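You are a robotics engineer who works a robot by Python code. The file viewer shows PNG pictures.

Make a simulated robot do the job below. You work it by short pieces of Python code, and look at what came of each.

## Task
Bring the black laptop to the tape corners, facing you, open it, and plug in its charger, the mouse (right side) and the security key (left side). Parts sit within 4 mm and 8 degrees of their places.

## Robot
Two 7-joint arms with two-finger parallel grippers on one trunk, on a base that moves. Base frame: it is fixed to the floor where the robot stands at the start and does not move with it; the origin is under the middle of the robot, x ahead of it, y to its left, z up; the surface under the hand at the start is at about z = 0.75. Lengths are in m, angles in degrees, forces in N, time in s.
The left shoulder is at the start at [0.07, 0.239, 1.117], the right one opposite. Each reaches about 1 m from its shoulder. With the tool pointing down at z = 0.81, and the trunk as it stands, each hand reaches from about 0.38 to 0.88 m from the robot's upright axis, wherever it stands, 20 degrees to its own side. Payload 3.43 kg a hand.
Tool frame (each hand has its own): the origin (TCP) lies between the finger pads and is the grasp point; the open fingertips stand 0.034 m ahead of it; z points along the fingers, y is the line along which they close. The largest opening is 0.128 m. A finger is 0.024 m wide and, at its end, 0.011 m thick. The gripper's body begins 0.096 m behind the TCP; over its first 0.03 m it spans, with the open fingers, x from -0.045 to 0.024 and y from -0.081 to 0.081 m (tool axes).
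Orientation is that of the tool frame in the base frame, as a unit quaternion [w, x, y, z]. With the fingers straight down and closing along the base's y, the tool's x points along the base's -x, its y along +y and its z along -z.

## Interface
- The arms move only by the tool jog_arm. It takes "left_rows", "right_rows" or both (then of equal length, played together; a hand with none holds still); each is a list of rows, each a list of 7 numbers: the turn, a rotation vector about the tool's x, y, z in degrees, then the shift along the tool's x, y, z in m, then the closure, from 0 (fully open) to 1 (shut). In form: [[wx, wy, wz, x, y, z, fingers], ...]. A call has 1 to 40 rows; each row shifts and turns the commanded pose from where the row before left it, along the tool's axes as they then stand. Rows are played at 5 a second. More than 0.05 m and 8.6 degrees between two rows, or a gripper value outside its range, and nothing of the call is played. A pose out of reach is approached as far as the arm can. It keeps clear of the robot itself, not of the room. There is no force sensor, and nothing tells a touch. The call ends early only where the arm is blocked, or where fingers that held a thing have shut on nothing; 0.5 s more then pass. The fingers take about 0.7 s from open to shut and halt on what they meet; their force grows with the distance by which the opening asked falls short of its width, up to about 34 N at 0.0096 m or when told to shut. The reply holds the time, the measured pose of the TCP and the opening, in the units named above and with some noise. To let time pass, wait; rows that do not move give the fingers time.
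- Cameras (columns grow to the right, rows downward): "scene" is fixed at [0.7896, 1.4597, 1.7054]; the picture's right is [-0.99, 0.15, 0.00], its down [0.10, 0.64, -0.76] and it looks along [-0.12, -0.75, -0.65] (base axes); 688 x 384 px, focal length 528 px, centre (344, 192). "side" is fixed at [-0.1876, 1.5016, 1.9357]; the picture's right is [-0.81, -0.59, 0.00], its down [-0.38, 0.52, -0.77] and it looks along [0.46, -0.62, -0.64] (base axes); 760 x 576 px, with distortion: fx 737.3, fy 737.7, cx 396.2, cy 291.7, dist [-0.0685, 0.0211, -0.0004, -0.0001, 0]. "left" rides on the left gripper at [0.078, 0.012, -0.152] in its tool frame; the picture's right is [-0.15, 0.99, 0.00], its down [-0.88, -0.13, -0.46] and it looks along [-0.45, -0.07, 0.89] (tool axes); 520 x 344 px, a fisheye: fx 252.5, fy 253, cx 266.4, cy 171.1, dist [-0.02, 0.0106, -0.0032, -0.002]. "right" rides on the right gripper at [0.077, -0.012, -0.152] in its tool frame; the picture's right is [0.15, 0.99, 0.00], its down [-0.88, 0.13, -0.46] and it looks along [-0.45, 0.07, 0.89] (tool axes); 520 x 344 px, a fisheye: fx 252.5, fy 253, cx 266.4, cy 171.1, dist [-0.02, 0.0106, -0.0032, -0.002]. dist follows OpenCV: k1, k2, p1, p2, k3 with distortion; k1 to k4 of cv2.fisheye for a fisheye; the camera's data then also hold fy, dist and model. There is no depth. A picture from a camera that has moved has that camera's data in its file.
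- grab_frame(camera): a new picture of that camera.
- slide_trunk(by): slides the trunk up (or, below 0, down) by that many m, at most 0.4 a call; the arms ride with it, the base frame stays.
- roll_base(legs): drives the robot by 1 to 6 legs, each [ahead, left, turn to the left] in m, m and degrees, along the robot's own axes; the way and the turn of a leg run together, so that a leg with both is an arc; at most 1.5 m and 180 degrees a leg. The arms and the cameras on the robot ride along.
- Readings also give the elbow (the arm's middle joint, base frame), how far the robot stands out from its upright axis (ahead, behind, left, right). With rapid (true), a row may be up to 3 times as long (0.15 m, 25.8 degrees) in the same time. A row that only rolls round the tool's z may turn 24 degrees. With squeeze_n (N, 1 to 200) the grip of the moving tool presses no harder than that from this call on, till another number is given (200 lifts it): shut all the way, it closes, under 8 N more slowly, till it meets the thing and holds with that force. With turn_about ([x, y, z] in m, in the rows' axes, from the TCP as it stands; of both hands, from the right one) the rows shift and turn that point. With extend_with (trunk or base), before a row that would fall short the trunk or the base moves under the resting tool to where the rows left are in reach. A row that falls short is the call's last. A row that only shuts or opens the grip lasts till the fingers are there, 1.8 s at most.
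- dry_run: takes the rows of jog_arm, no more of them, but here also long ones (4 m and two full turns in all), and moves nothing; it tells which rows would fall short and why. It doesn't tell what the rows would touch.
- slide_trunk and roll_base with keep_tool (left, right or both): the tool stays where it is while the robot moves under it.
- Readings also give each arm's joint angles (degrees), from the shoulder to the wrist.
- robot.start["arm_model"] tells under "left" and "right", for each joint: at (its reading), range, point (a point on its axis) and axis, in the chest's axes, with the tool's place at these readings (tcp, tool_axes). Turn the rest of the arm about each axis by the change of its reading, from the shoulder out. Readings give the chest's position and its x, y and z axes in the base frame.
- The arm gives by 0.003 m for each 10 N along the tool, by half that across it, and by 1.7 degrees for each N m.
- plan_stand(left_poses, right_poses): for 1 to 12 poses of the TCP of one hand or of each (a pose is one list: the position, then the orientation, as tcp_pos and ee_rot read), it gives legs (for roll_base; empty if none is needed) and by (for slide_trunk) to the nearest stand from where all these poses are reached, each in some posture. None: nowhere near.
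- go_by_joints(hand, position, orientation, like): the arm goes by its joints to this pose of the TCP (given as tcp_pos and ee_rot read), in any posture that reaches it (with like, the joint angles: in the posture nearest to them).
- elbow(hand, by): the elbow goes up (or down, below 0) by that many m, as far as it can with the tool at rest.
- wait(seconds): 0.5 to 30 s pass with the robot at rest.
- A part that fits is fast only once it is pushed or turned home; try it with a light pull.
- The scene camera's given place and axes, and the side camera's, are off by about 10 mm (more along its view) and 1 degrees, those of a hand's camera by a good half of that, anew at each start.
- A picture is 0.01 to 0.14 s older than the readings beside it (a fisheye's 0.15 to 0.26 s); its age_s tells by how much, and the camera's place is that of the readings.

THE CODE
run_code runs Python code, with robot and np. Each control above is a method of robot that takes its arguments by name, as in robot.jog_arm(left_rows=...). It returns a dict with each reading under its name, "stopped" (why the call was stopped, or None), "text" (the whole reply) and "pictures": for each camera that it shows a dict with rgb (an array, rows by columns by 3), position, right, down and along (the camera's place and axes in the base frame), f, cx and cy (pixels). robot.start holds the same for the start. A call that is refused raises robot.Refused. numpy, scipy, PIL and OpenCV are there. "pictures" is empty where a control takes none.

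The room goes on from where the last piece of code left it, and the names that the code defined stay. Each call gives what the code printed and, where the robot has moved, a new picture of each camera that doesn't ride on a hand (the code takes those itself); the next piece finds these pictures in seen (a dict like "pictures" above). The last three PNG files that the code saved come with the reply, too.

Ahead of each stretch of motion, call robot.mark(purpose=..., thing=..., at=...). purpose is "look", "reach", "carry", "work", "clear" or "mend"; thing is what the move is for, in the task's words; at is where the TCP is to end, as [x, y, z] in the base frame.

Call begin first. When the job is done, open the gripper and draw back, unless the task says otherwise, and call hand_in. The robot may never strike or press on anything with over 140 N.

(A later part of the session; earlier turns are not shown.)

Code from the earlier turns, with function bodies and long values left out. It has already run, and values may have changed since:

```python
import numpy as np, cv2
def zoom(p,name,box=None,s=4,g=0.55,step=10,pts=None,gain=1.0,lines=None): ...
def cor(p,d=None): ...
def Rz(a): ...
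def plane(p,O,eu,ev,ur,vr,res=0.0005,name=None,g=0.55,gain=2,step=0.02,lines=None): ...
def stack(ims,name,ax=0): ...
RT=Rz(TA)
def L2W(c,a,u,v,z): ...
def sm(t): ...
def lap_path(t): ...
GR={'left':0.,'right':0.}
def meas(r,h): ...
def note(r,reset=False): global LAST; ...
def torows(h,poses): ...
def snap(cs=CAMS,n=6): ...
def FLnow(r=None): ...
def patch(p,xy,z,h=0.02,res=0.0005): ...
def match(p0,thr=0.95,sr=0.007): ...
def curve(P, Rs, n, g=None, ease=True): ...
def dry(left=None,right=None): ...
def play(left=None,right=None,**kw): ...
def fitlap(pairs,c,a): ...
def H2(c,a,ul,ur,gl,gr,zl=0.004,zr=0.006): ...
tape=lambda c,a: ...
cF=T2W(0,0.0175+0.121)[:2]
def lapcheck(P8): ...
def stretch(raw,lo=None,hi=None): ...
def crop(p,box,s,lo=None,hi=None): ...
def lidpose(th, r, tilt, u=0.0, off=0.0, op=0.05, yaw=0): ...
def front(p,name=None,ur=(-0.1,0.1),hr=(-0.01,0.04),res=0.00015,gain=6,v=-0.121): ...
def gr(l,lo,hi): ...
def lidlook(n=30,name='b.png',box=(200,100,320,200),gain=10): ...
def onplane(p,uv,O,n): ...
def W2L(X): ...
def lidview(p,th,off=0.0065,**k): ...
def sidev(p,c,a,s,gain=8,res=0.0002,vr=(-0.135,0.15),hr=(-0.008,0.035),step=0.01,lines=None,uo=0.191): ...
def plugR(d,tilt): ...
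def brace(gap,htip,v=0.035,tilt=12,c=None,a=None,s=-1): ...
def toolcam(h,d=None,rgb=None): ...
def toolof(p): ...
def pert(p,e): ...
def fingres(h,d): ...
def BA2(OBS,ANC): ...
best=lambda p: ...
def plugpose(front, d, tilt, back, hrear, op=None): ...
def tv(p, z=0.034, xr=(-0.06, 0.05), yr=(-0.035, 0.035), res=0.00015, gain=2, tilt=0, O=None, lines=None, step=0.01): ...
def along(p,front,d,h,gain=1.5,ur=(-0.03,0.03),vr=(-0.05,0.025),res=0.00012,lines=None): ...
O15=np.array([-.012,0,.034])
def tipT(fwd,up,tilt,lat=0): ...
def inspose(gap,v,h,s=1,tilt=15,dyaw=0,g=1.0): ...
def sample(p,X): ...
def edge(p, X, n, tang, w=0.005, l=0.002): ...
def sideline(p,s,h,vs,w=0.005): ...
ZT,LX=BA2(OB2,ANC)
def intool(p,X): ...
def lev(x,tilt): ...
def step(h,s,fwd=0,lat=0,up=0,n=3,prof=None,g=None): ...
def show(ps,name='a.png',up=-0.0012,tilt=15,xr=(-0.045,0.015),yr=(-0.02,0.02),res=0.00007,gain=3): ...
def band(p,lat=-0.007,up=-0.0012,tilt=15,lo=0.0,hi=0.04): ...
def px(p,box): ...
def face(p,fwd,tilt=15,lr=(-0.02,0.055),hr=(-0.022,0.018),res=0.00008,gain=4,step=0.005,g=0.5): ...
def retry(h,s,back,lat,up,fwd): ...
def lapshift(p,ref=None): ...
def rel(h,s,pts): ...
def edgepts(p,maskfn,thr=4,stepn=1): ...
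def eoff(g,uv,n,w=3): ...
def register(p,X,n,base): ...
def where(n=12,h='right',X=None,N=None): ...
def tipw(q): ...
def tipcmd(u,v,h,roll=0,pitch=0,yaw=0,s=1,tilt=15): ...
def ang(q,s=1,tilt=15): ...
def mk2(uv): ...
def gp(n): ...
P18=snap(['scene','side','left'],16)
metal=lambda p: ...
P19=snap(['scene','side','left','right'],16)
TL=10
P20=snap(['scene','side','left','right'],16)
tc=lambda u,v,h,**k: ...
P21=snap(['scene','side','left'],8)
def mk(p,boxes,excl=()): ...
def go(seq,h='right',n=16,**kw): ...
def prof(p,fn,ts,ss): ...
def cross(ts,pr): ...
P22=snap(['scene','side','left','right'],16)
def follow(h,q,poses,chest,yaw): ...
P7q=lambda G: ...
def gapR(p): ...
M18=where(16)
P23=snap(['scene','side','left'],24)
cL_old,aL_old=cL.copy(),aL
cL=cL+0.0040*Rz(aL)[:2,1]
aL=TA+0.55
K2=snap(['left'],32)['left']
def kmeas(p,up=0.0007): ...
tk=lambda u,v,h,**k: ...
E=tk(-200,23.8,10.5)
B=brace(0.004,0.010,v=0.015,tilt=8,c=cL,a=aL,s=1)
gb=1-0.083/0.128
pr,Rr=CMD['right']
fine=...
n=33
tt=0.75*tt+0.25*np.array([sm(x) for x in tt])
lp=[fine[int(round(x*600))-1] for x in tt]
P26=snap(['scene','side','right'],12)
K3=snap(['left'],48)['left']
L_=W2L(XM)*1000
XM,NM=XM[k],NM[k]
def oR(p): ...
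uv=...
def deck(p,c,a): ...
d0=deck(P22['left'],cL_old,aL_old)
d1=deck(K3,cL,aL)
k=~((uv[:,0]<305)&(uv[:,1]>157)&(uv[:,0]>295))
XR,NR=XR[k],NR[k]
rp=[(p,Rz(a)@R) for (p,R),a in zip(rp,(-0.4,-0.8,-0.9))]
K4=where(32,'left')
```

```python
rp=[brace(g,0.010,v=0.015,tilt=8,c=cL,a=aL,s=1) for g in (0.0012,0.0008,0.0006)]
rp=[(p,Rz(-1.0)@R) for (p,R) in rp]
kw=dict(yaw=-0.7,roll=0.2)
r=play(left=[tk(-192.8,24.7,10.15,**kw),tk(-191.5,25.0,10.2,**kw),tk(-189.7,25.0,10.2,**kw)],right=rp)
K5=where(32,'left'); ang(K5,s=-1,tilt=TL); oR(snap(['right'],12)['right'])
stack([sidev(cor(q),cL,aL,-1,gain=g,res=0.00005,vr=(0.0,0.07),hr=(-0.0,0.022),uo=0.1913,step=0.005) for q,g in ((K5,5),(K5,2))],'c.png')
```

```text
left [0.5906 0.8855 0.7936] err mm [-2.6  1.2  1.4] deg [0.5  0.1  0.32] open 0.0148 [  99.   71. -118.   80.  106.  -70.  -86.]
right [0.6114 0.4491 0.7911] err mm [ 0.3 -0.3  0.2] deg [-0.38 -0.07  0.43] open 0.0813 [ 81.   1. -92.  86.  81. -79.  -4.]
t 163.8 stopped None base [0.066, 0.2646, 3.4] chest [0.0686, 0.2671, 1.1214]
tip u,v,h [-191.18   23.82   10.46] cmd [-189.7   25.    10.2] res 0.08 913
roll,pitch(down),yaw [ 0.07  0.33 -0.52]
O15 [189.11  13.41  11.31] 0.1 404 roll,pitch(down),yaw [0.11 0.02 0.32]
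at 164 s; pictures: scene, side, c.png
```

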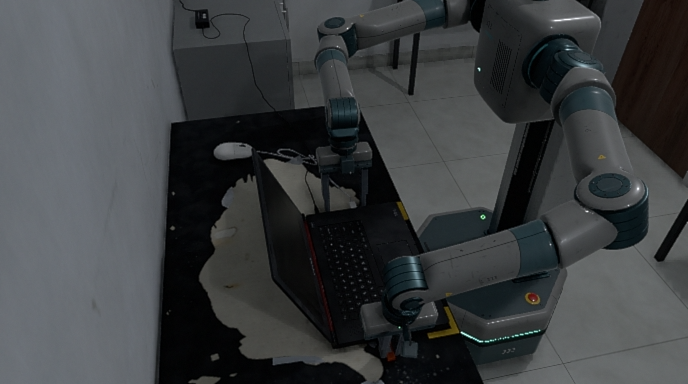

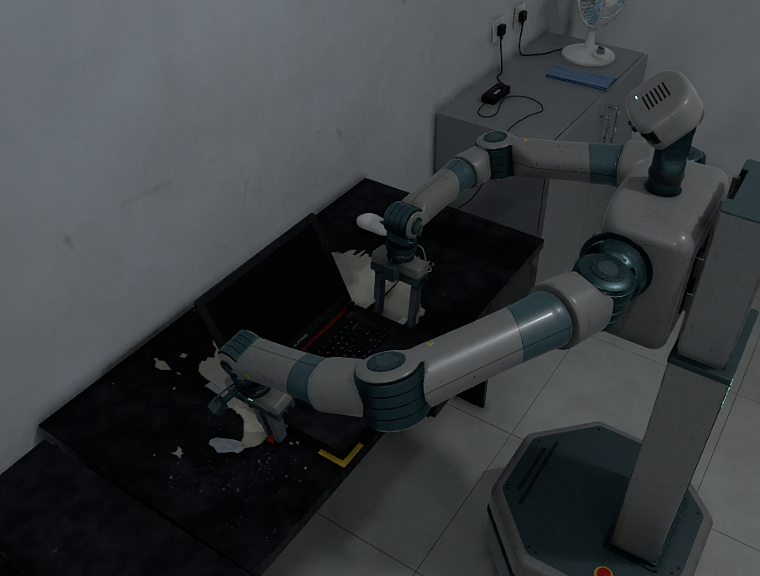

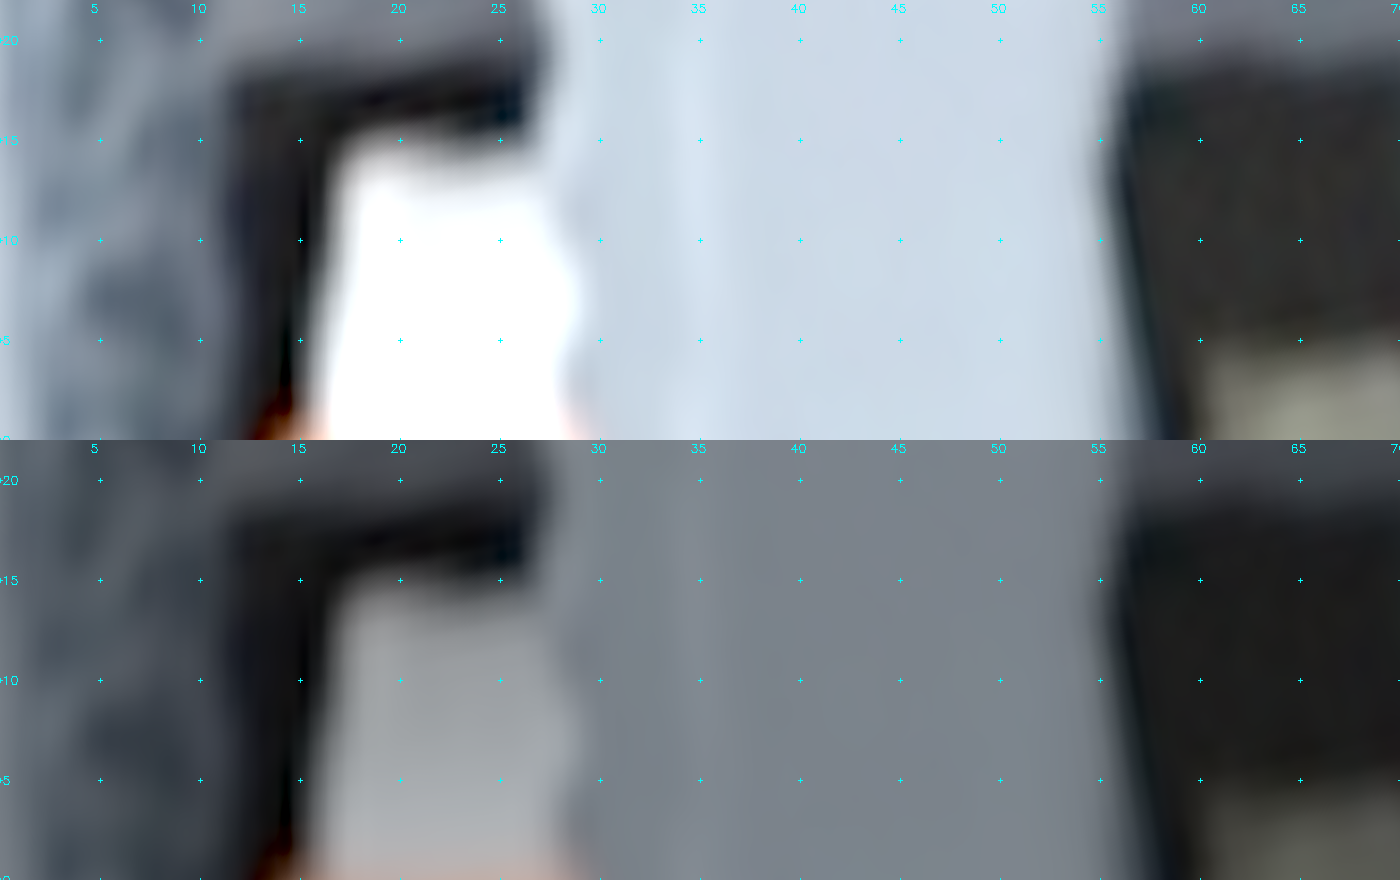

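```python
K6=go([tk(-189.2,24.8,10.7,**kw),tk(-188,24.7,10.8,**kw),tk(-186.8,24.7,10.8,pitch=0.1,**kw)],h='left',n=32)
stack([sidev(cor(q),cL,aL,-1,gain=g,res=0.00005,vr=(0.0,0.07),hr=(-0.0,0.022),uo=0.1913,step=0.005) for q,g in ((K6,5),(K6,2))],'c.png')
```

```text
tip u,v,h [-191.18   23.81   10.49] cmd [-186.8   24.7   10.8] res 0.08 913
roll,pitch(down),yaw [ 0.29  1.04 -0.35]
   open 0.0148 raw [-191.4   22.6   11.2] right [0.6114, 0.4493, 0.791]
at 165 s; pictures: scene, side, c.png
```

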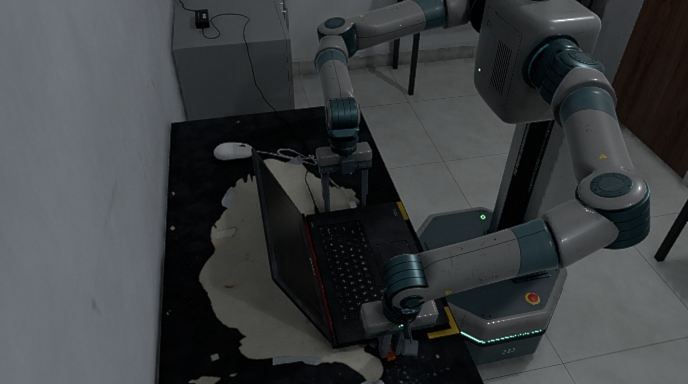

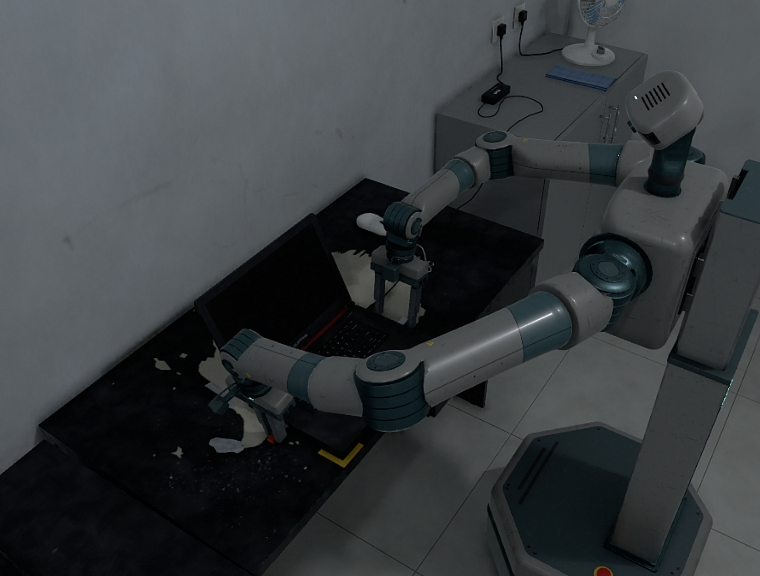

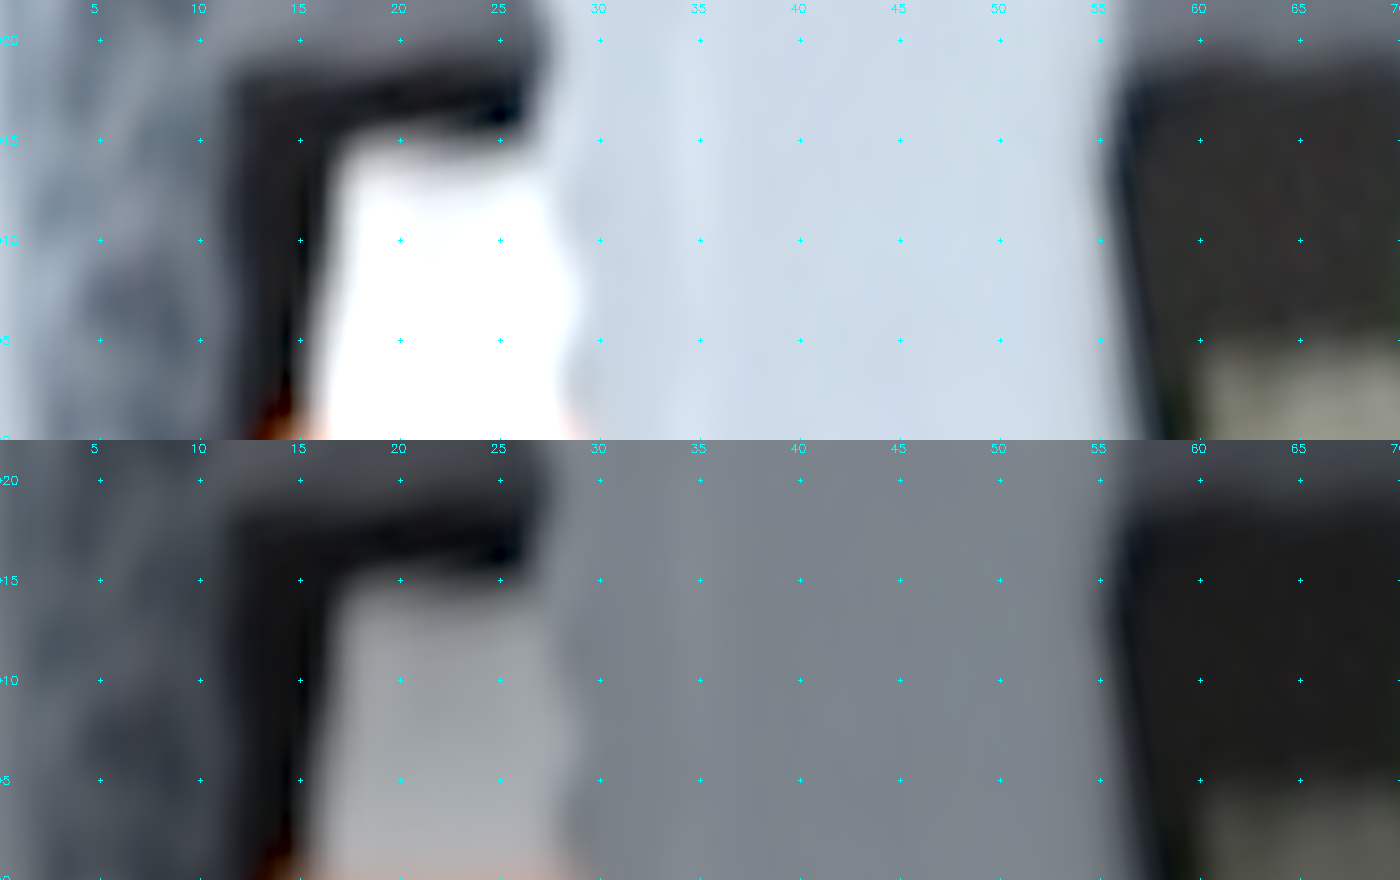

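```python
def wprof(p,fn,ts,ss): return sample(cor(p),np.array([[fn(t/1000,s/1000) for s in ss] for t in ts])).mean(1)
for nm,p in (('K3',K3),('K4',K4),('K5',K5),('K6',K6)):
    F=lambda v,h:L2W(cL,aL,-0.19118,v,ZT+h)
    ts=np.arange(16.8,23,0.1); d1=cross(ts,wprof(p,lambda t,s:F(s,t),ts,np.linspace(14,25,23))); d2=cross(ts,wprof(p,lambda t,s:F(s,t),ts,np.linspace(60,90,40))); d3=cross(ts,wprof(p,lambda t,s:F(s,t),ts,np.linspace(-70,-40,40)))
    ts=np.arange(0,8,0.1); b=cross(ts,wprof(p,lambda t,s:F(s,t),ts,np.linspace(63,90,40)))
    print(nm,'deck',d1,d2,d3,'bottom',b)
ts=np.arange(-2,5,0.1); print('key top (tool)',[cross(ts,prof(p,lambda t,s:tipT(0.0195,t,TL,s),ts,np.linspace(-3,5,17))) for p in (K2,K3,K4,K5,K6)])
ts=np.arange(14,22,0.5); print(np.c_[ts,wprof(K3,lambda t,s:F(t,s),ts,np.linspace(9,12.5,8))].round(1).T)
F0=lambda v,h:L2W(cL_old,aL_old,-0.1912,v,ZT+h)
for p in (P22['left'],P21['left'],P20['left'],P19['left'],P18['left']):
    ts=np.arange(13,18.5,0.1); a=cross(ts,wprof(p,lambda t,s:F0(t,s),ts,np.linspace(8.5,13,9))); ts=np.arange(28.5,34,0.1); b=cross(ts,wprof(p,lambda t,s:F0(t,s),ts,np.linspace(8.5,13,9))); print(a,b,round(b-a,2))
ts=np.arange(13,17.8,0.1); print('K3 edge',cross(ts,wprof(K3,lambda t,s:F(t,s),ts,np.linspace(8.5,13,9))))
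```

```text
K3 deck 18.78 19.08 18.5 bottom 3.54
K4 deck 18.88 19.02 18.62 bottom 3.72
K5 deck 19.1 19.15 18.71 bottom 3.76
K6 deck 19.11 19.13 18.7 bottom 3.77
key top (tool) [1.51, 1.5, 1.3, 1.71, 1.66]
[[14.  14.5 15.  15.5 16.  16.5 17.  17.5 18.  18.5 19.  19.5 20.  20.5 21.  21.5]
 [ 2.3  2.3  2.4  3.3  5.   8.4 12.4 13.5 13.6 11.1  8.6  6.2  6.5  7.3  8.8  9.9]]
16.8 30.68 13.88
16.22 29.27 13.05
14.54 29.02 14.48
17.48 29.81 12.33
16.96 31.21 14.25
K3 edge 16.44
at 165 s; pictures: none, as the robot has not moved
```

```python
kw=dict(yaw=-0.7,roll=0.1)
K7=go([tk(-190.6,24.3,10.7,**kw),tk(-191.0,23.9,10.7,**kw),tk(-190.4,23.9,10.7,**kw),tk(-189.3,23.9,10.7,**kw)],h='left',n=32)
```

```text
tip u,v,h [-191.2    23.42   10.64] cmd [-189.3   23.9   10.7] res 0.08 913
roll,pitch(down),yaw [ 0.29  0.67 -0.39]
   open 0.0148 raw [-193.4   24.2   11.1] right [0.6115, 0.449, 0.7911]
at 166 s; pictures: scene, side
```

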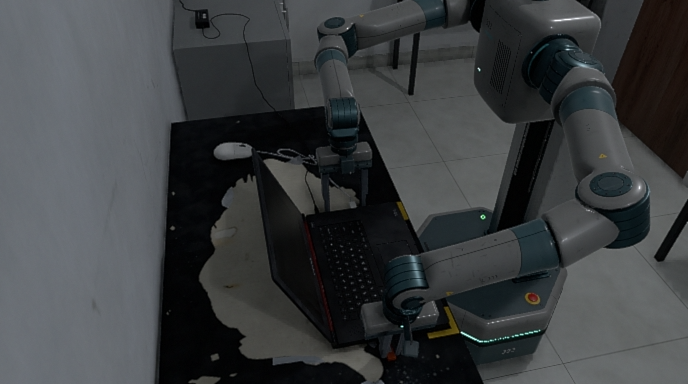

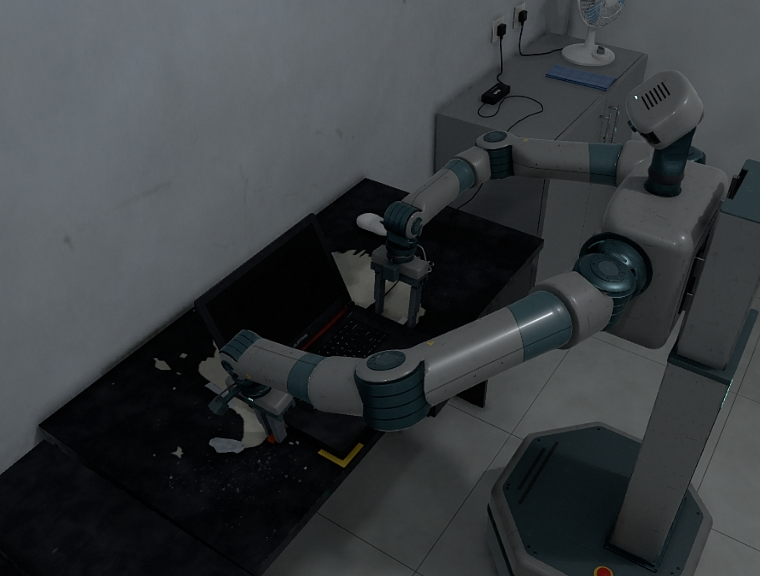

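```python
kw=dict(yaw=-0.7,roll=0.0,pitch=0.4)
K8=go([tk(-190.9,24.1,10.1,**kw),tk(-190.9,24.1,9.6,**kw),tk(-190.3,24.1,9.6,**kw),tk(-189.3,24.1,9.6,**kw)],h='left',n=32)
```

```text
tip u,v,h [-191.15   23.31   10.68] cmd [-189.3   24.1    9.6] res 0.08 913
roll,pitch(down),yaw [ 0.11 -0.15 -0.57]
   open 0.0148 raw [-193.4   24.    11. ] right [0.6113, 0.4491, 0.7911]
at 167 s; pictures: scene, side
```

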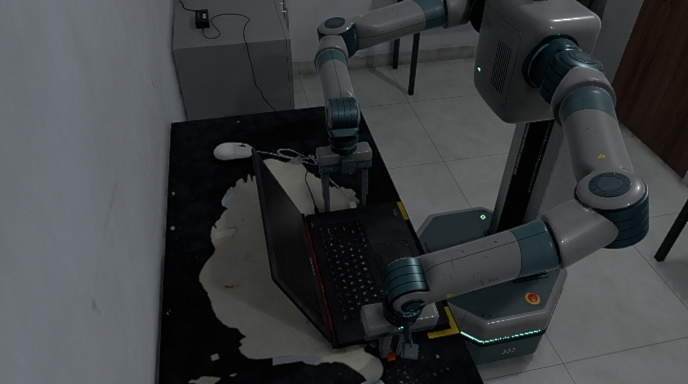

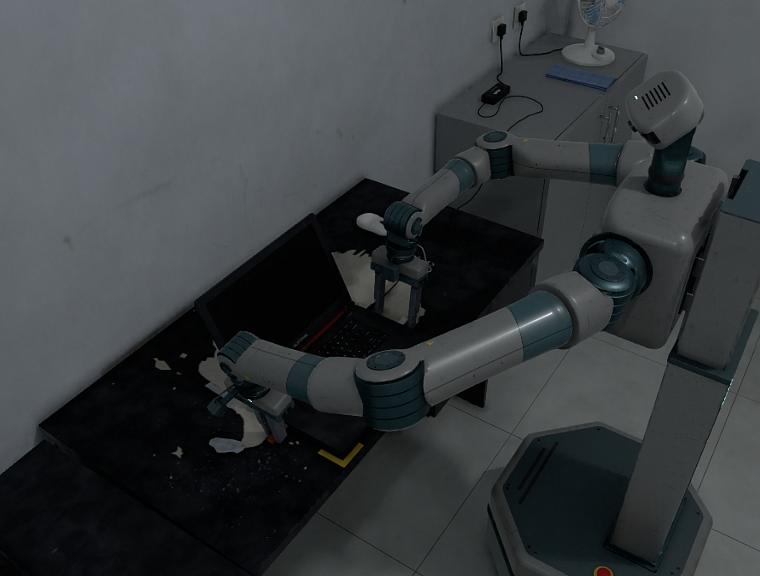

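```python
K9=go([tk(-190.9,24.4,9.1,**kw),tk(-190.8,24.5,8.9,**kw),tk(-189.6,24.5,8.9,**kw)],h='left',n=32)
```

```text
tip u,v,h [-191.14   23.29   10.66] cmd [-189.6   24.5    8.9] res 0.08 913
roll,pitch(down),yaw [ 0.08 -0.15 -0.56]
   open 0.0148 raw [-193.4   24.2   11.1] right [0.6113, 0.4491, 0.7911]
at 167 s; pictures: scene, side
```

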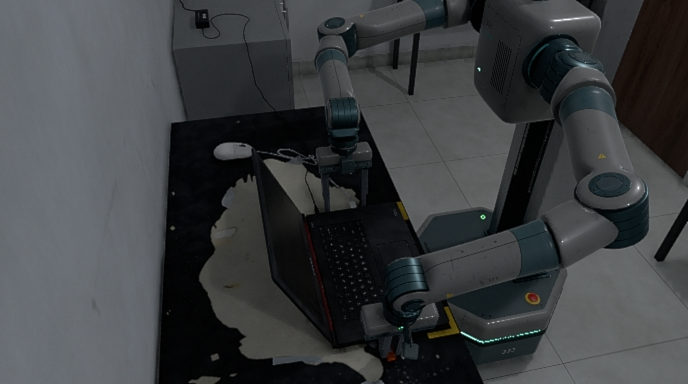

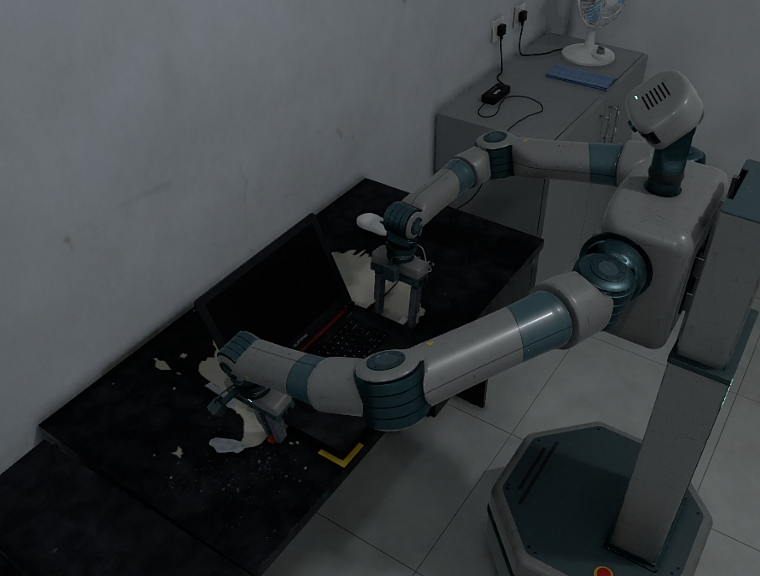

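```python
K10=go([tk(-191.7,24.5,9.1,**kw),tk(-191.9,24.5,9.1,**kw)],h='left',n=32)
```

```text
tip u,v,h [-191.14   23.17   10.3 ] cmd [-191.9   24.5    9.1] res 0.08 913
roll,pitch(down),yaw [ 0.06 -0.22 -0.59]
   open 0.0148 raw [-192.7   23.7   10.7] right [0.6113, 0.4491, 0.7911]
at 168 s; pictures: scene, side
```

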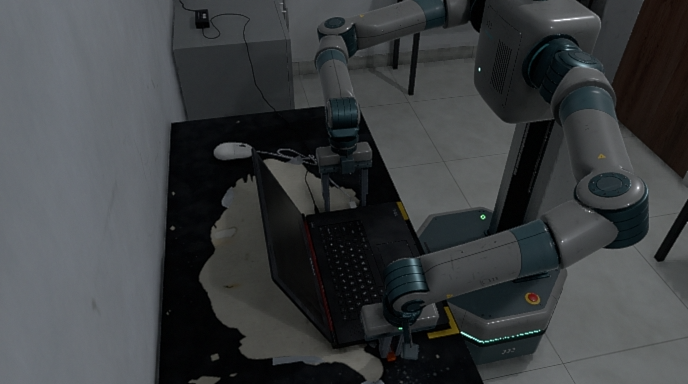

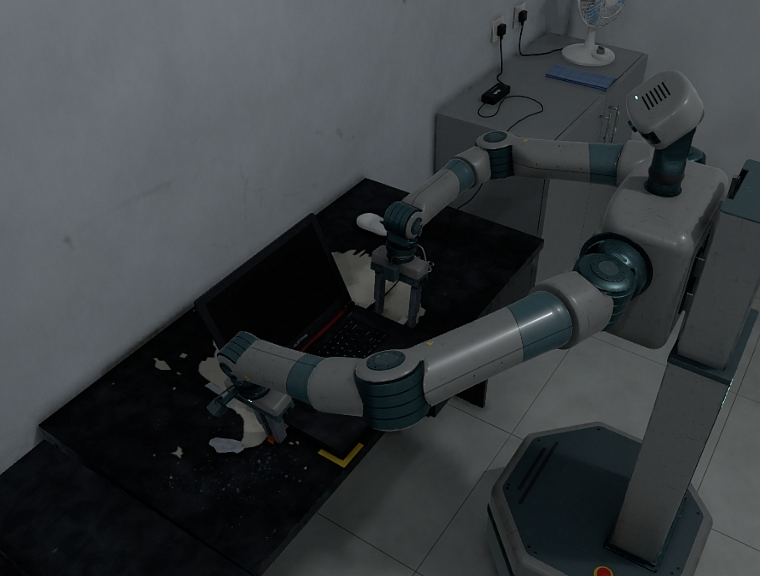

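```python
K11=go([tk(-191.9,25.0,8.9,**kw),tk(-191.7,25.2,8.85,**kw),tk(-190.3,25.2,8.85,**kw)],h='left',n=32)
```

```text
tip u,v,h [-191.13   23.17   10.08] cmd [-190.3    25.2     8.85] res 0.08 913
roll,pitch(down),yaw [-0.08 -0.35 -0.7 ]
   open 0.0148 raw [-192.6   23.8   10.5] right [0.6111, 0.4491, 0.7912]
at 169 s; pictures: scene, side
```

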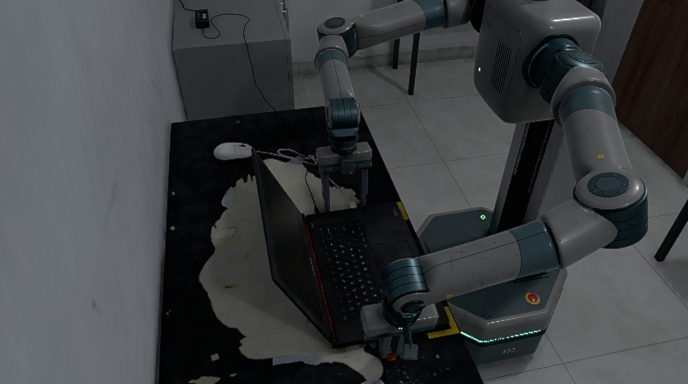

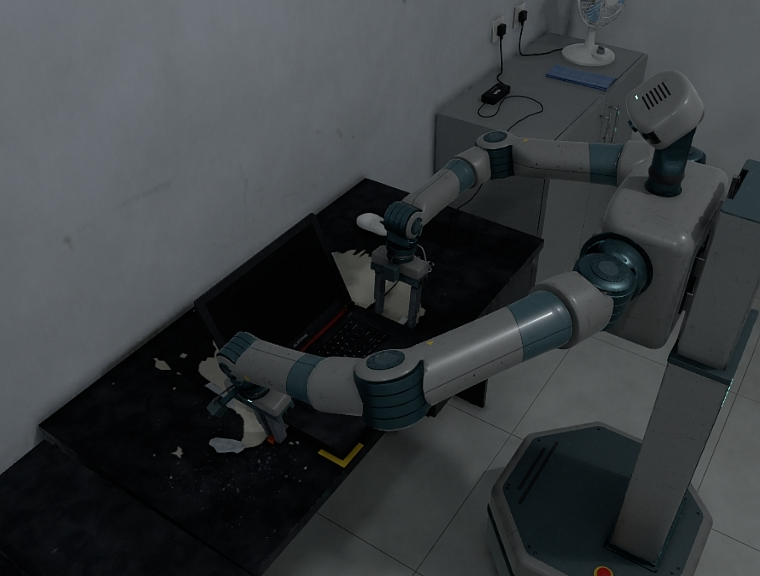

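```python
K12=go([tk(-191.9,25.5,8.9,**kw),tk(-191.9,25.8,8.9,**kw)],h='left',n=32)
```

```text
tip u,v,h [-191.14   23.18   10.06] cmd [-191.9   25.8    8.9] res 0.08 913
roll,pitch(down),yaw [-0.07 -0.27 -0.68]
   open 0.0148 raw [-192.7   23.9   10.5] right [0.6111, 0.4491, 0.7911]
at 169 s; pictures: scene, side
```

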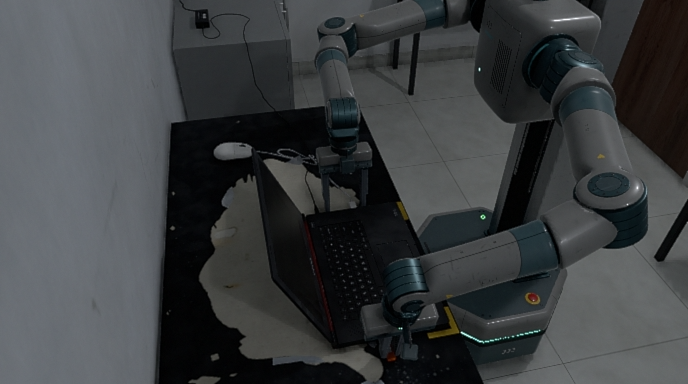

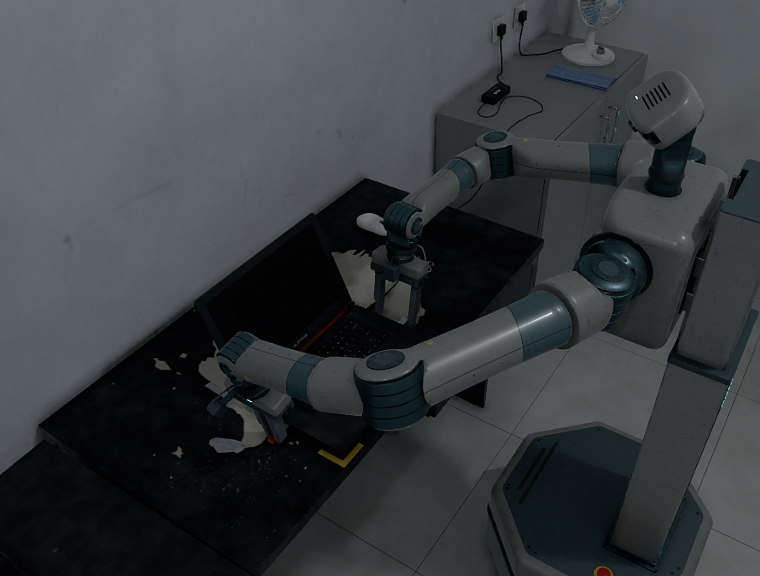

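```python
K13=go([tk(-192.4,26.1,9.0,**kw),tk(-192.4,26.3,9.0,**kw)],h='left',n=32)
```

```text
tip u,v,h [-191.14   23.34   10.09] cmd [-192.4   26.3    9. ] res 0.08 913
roll,pitch(down),yaw [-0.17 -0.46 -0.79]
   open 0.0148 raw [-191.3   25.    10.2] right [0.6112, 0.4491, 0.7912]
at 170 s; pictures: scene, side
```

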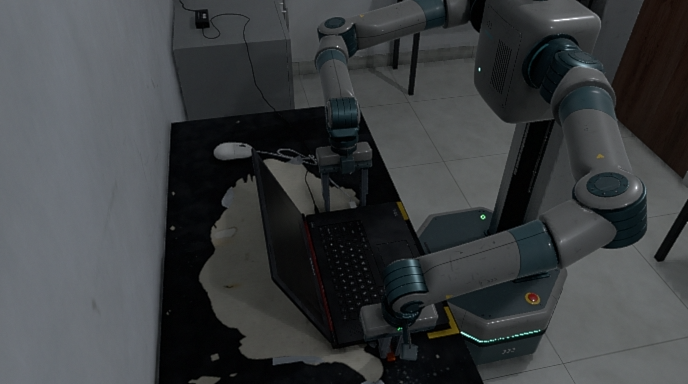

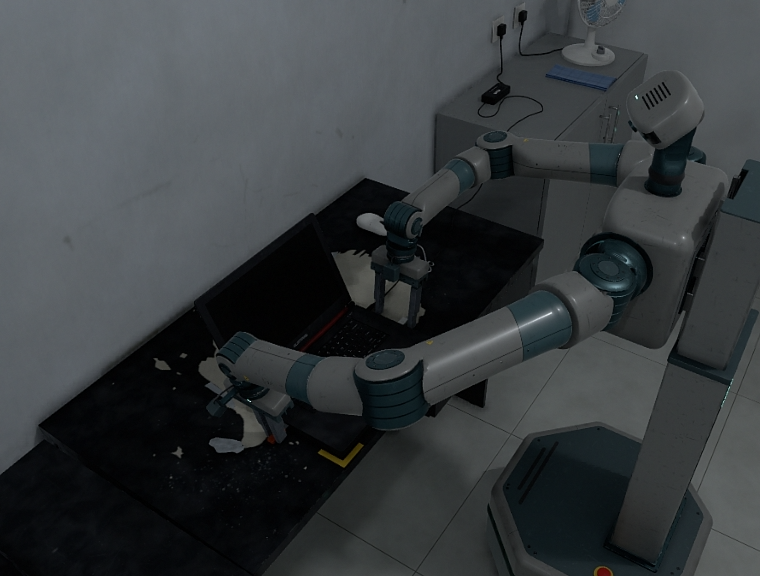

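```python
K14=go([tk(-192.4,26.6,9.0,**kw),tk(-192.4,26.9,9.0,**kw)],h='left',n=32)
```

```text
tip u,v,h [-190.77   24.43   10.1 ] cmd [-192.4   26.9    9. ] res 0.08 913
roll,pitch(down),yaw [-0.16 -0.49 -0.78]
   open 0.0148 raw [-191.2   24.9   10.2] right [0.6111, 0.4491, 0.7912]
at 170 s; pictures: scene, side
```

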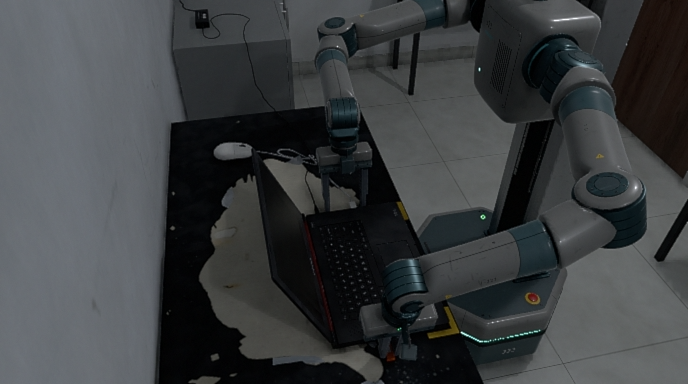

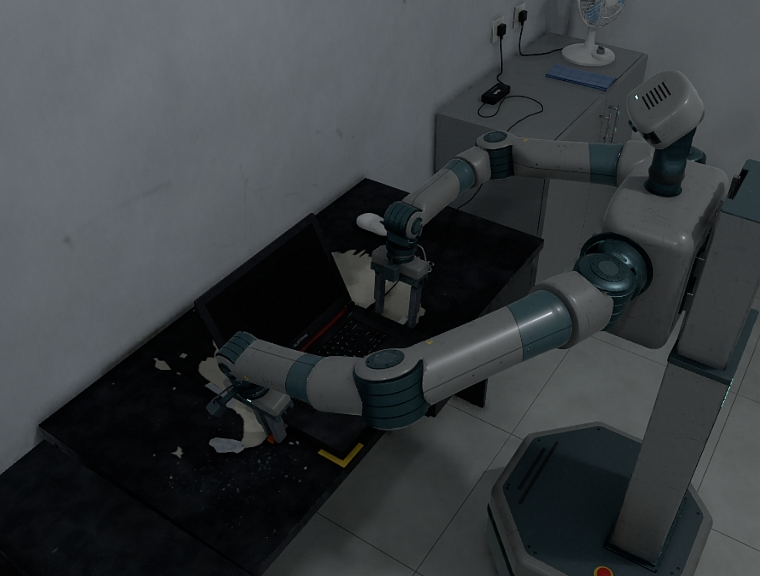

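```python
kw=dict(yaw=-0.6,roll=0.0)
K15=go([tk(-190.5,26.5,9.1,pitch=0.4,**kw),tk(-188,26.2,9.2,pitch=0.4,**kw),tk(-185,26.1,9.3,pitch=0.6,**kw)],h='left',n=24)
```

```text
tip u,v,h [-187.52   24.18   10.35] cmd [-185.    26.1    9.3] res 0.08 913
roll,pitch(down),yaw [-0.19 -0.27 -0.76]
   open 0.0148 raw [-186.7   24.7    9.8] right [0.611, 0.4492, 0.7911]
at 171 s; pictures: scene, side
```

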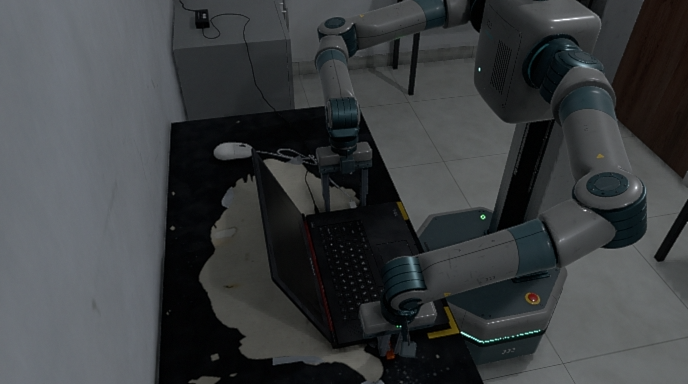

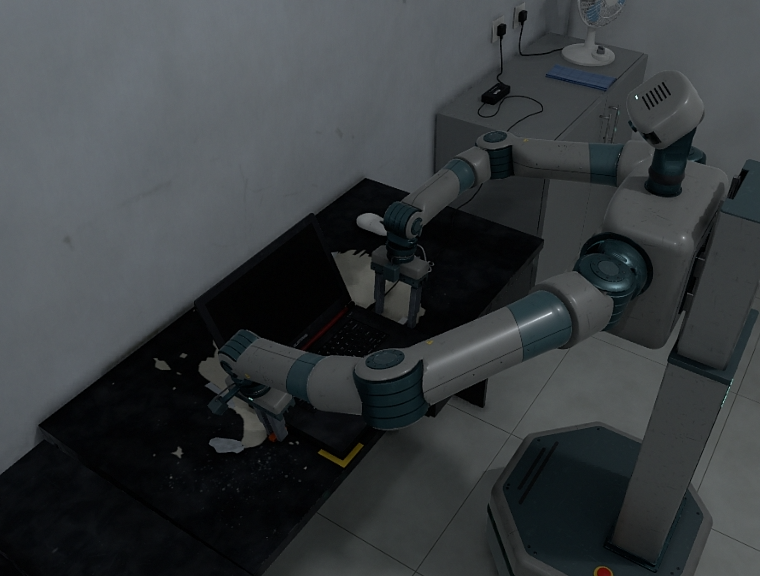

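```python
rp=[brace(g,0.010,v=0.015,tilt=8,c=cL,a=aL,s=1) for g in (0.0,-0.0006,-0.001,-0.001)]
rp=[(p,Rz(-1.0)@R) for (p,R) in rp]
r=play(left=[tk(-182.5,26.0,9.5,pitch=0.8,**kw),tk(-180,25.9,9.6,pitch=1.0,**kw),tk(-177.3,25.9,9.6,pitch=1.1,**kw),tk(-174.6,25.9,9.6,pitch=1.1,**kw)],right=rp)
K16=where(24,'left'); ang(K16,s=-1,tilt=TL); oR(snap(['right'],12)['right'])
show([K3,K15,K16],'b.png',up=0.002,tilt=TL,xr=(-0.028,0.04),gain=2)
```

```text
left [0.5928 0.8754 0.7921] err mm [-2.3  5.4  1.3] deg [0.87 0.03 0.29] open 0.0148 [  99.   70. -118.   81.  107.  -70.  -85.]
right [0.6111 0.4494 0.7908] err mm [ 0.1 -1.6 -0.1] deg [-0.54  0.07  0.69] open 0.0813 [ 81.   1. -93.  86.  81. -79.  -5.]
t 172.3 stopped None base [0.066, 0.2646, 3.4] chest [0.0684, 0.2676, 1.1214]
tip u,v,h [-181.58   24.16   10.35] cmd [-174.6   25.9    9.6] res 0.08 896
roll,pitch(down),yaw [ 0.05 -0.24 -0.23]
O15 [188.82  12.86  10.55] 0.1 406 roll,pitch(down),yaw [0.12 0.39 0.65]
at 172 s; pictures: scene, side, b.png
```

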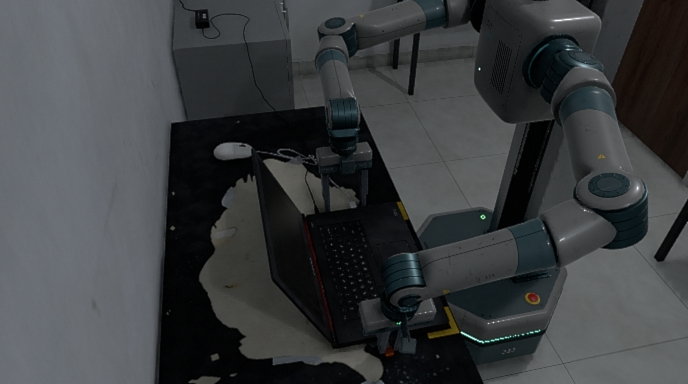

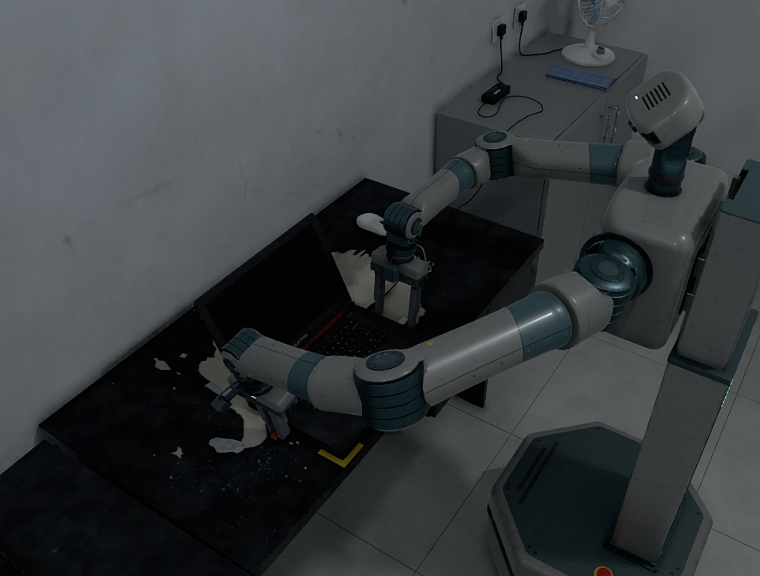

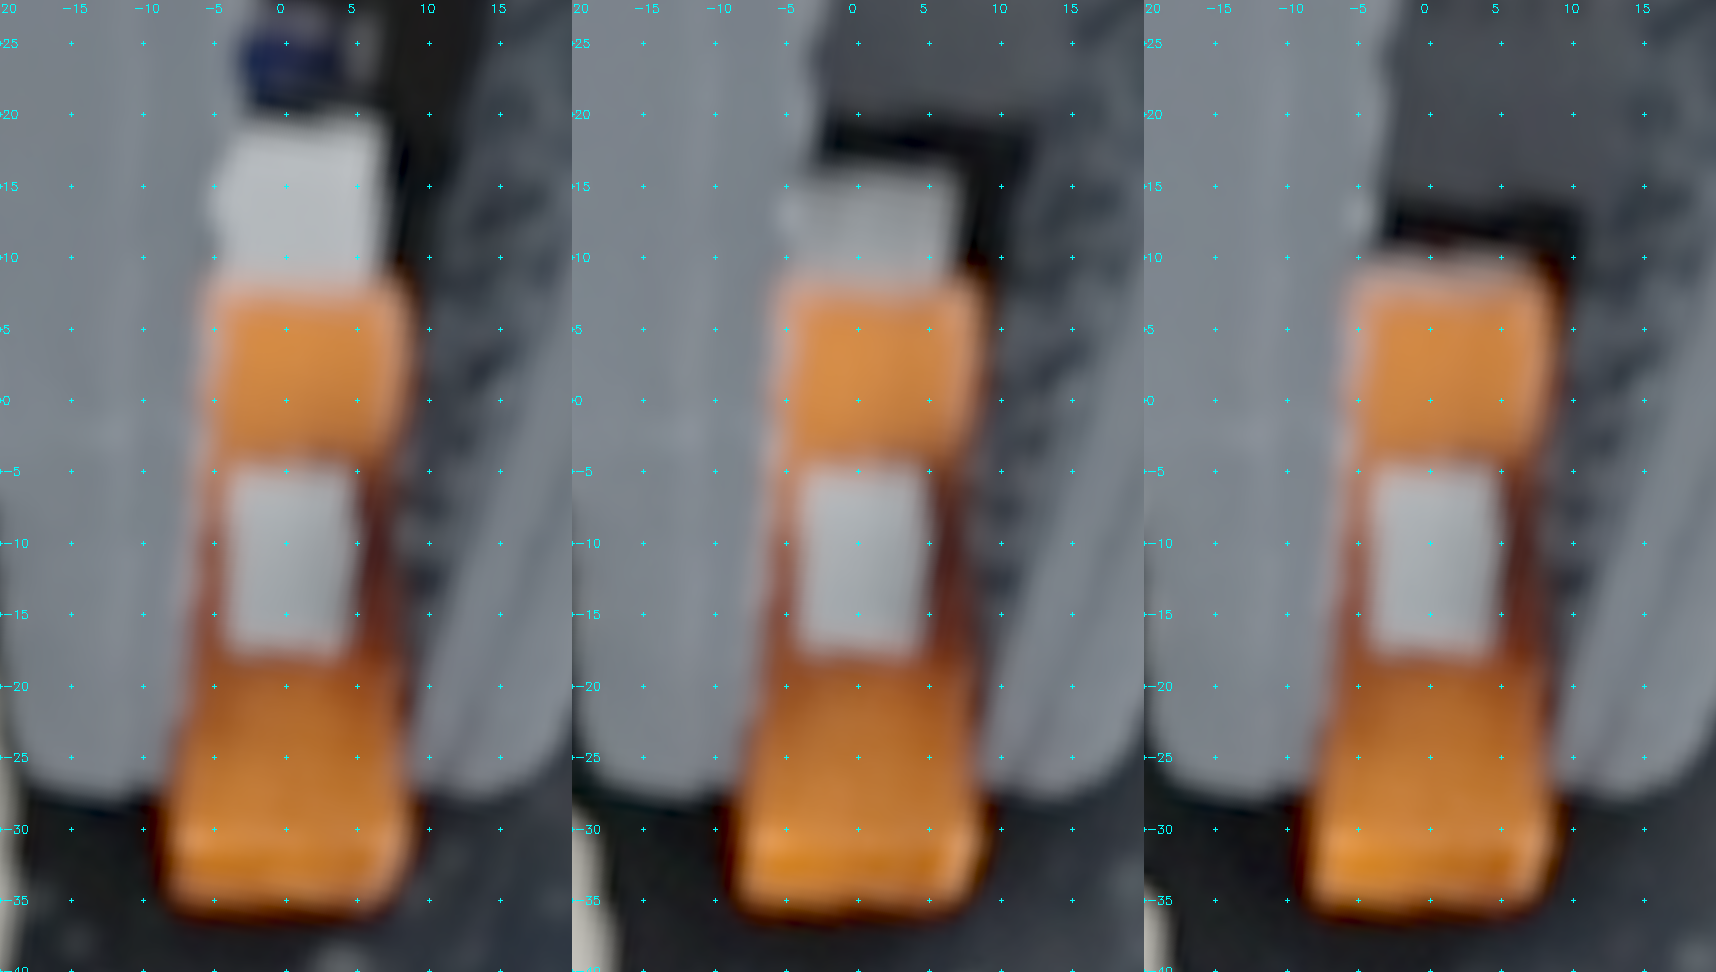

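```python
def deckf(p):
    ts=np.arange(6,14,0.1); ts=ts[ts>6]; pr=prof(p,lambda t,s:tipT(t,0.007,TL,s),np.arange(3,14,0.1),np.linspace(-55,-38,20)); return cross(np.arange(3,14,0.1),pr)
K17=go([tk(-172.6,25.9,9.6,pitch=1.2,**kw),tk(-171,25.9,9.6,pitch=1.3,**kw)],h='left',n=24)
print(deckf(K16),deckf(K17))
show([K16,K17],'b.png',up=0.002,tilt=TL,xr=(-0.028,0.04),gain=2)
```

```text
tip u,v,h [-179.62   24.16   10.3 ] cmd [-171.    25.9    9.6] res 0.07 883
roll,pitch(down),yaw [ 0.1   0.11 -0.14]
   open 0.0148 raw [-180.6   24.3   10.3] right [0.611, 0.4495, 0.7906]
9.75 7.71
at 173 s; pictures: scene, side, b.png
```

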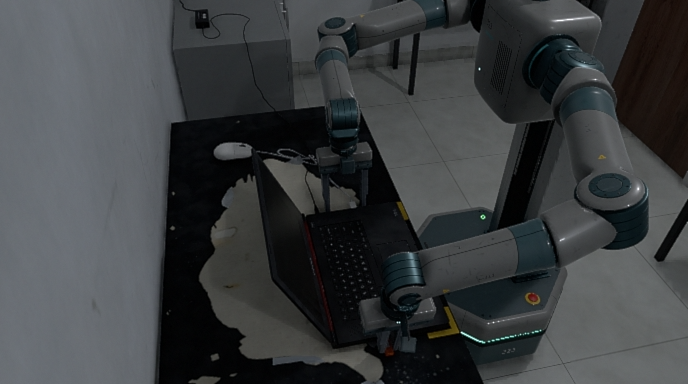

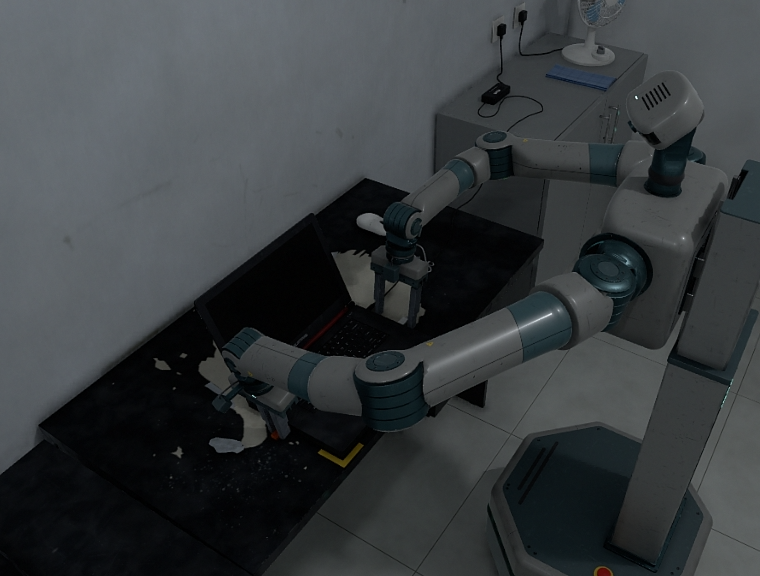

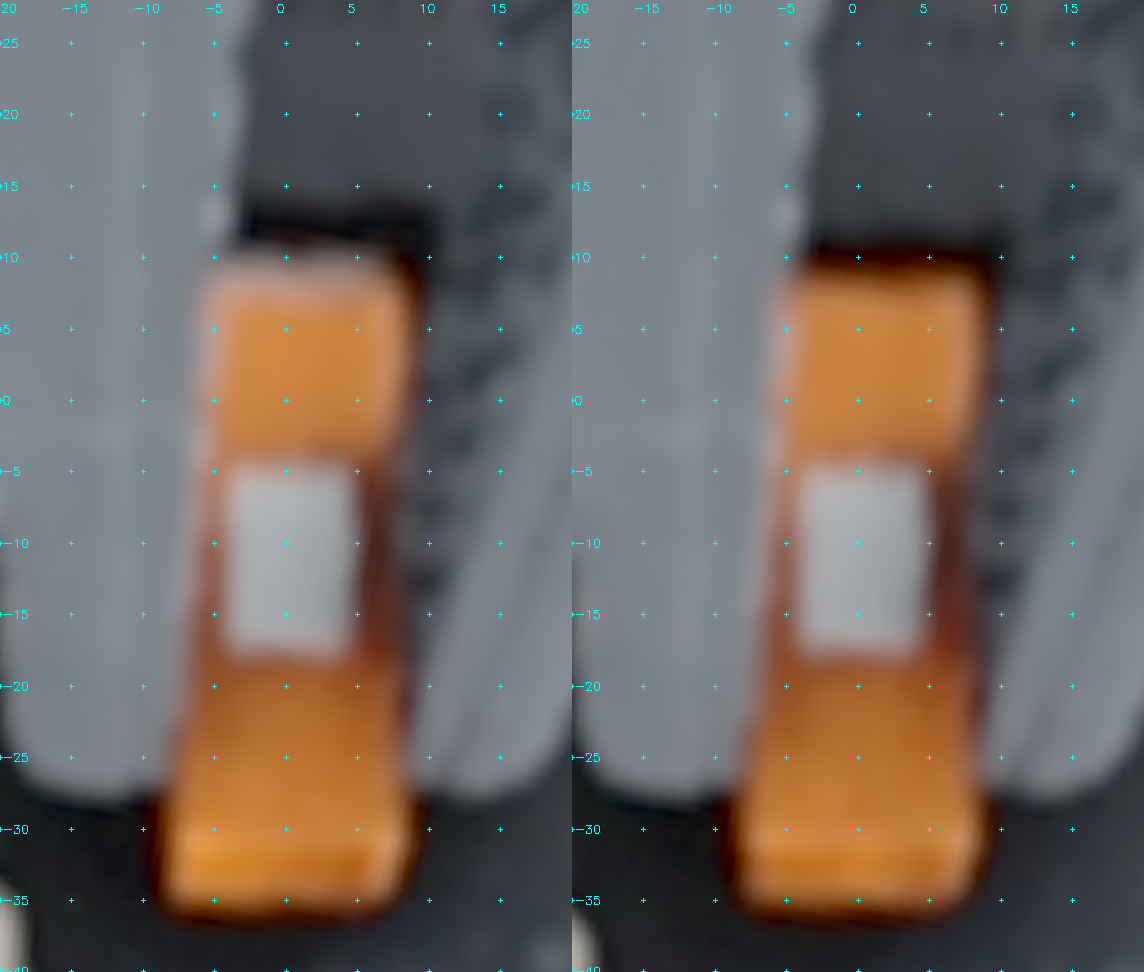

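```python
rp=[brace(g,0.010,v=0.015,tilt=8,c=cL,a=aL,s=1) for g in (0.0,0.003,0.005)]
rp=[(p,Rz(-1.0)@R) for (p,R) in rp]
r=play(left=[tk(-176.5,25.6,9.7,pitch=0.6,**kw),tk(-181,25.3,9.8,pitch=0.0,**kw),tk(-183.2,25.3,9.8,pitch=-0.3,**kw)],right=rp)
K18=where(24,'left'); ang(K18,s=-1,tilt=TL); print(deckf(K17),deckf(K18))
P27=snap(['scene','side','left','right'],16); lapshift(P27['scene'],P23['scene'])
ims=[]
for z in (0.0,0.018):
    row=[]
    for p,ur in ((K3,(-0.225,-0.155)),(K18,(-0.225,-0.155)),(P27['right'],(0.155,0.225))):
        row.append(plane(cor(p),np.r_[cF,ZT+z],-RT[:,1],RT[:,0],ur,(-0.15,-0.09),res=0.00014,gain=4,step=0.01)[1])
    ims.append(np.concatenate([x[:428,:500] for x in row],1))
stack(ims,'a.png')
zoom(P27['right'],'b.png',(100,90,440,260),s=4,gain=3,step=20)
```

```text
left [0.593  0.8753 0.7922] err mm [-1.  -2.4  0.3] deg [-0.29  0.02  0.12] open 0.0148 [  99.   70. -118.   81.  107.  -70.  -85.]
right [0.6108 0.444  0.7912] err mm [-0.6 -1.1  0.3] deg [ 0.03 -0.12  0.1 ] open 0.0813 [ 81.   2. -92.  87.  81. -79.  -4.]
t 174.3 stopped None base [0.066, 0.2643, 3.4] chest [0.0669, 0.2657, 1.1226]
tip u,v,h [-179.67   24.13   10.32] cmd [-183.2   25.3    9.8] res 0.07 881
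roll,pitch(down),yaw [-0.12  0.14 -0.45]
7.71 7.54
cc 0.92 du 0.0 dv 0.0 dyaw 0.01
at 174 s; pictures: scene, side, a.png, b.png
```

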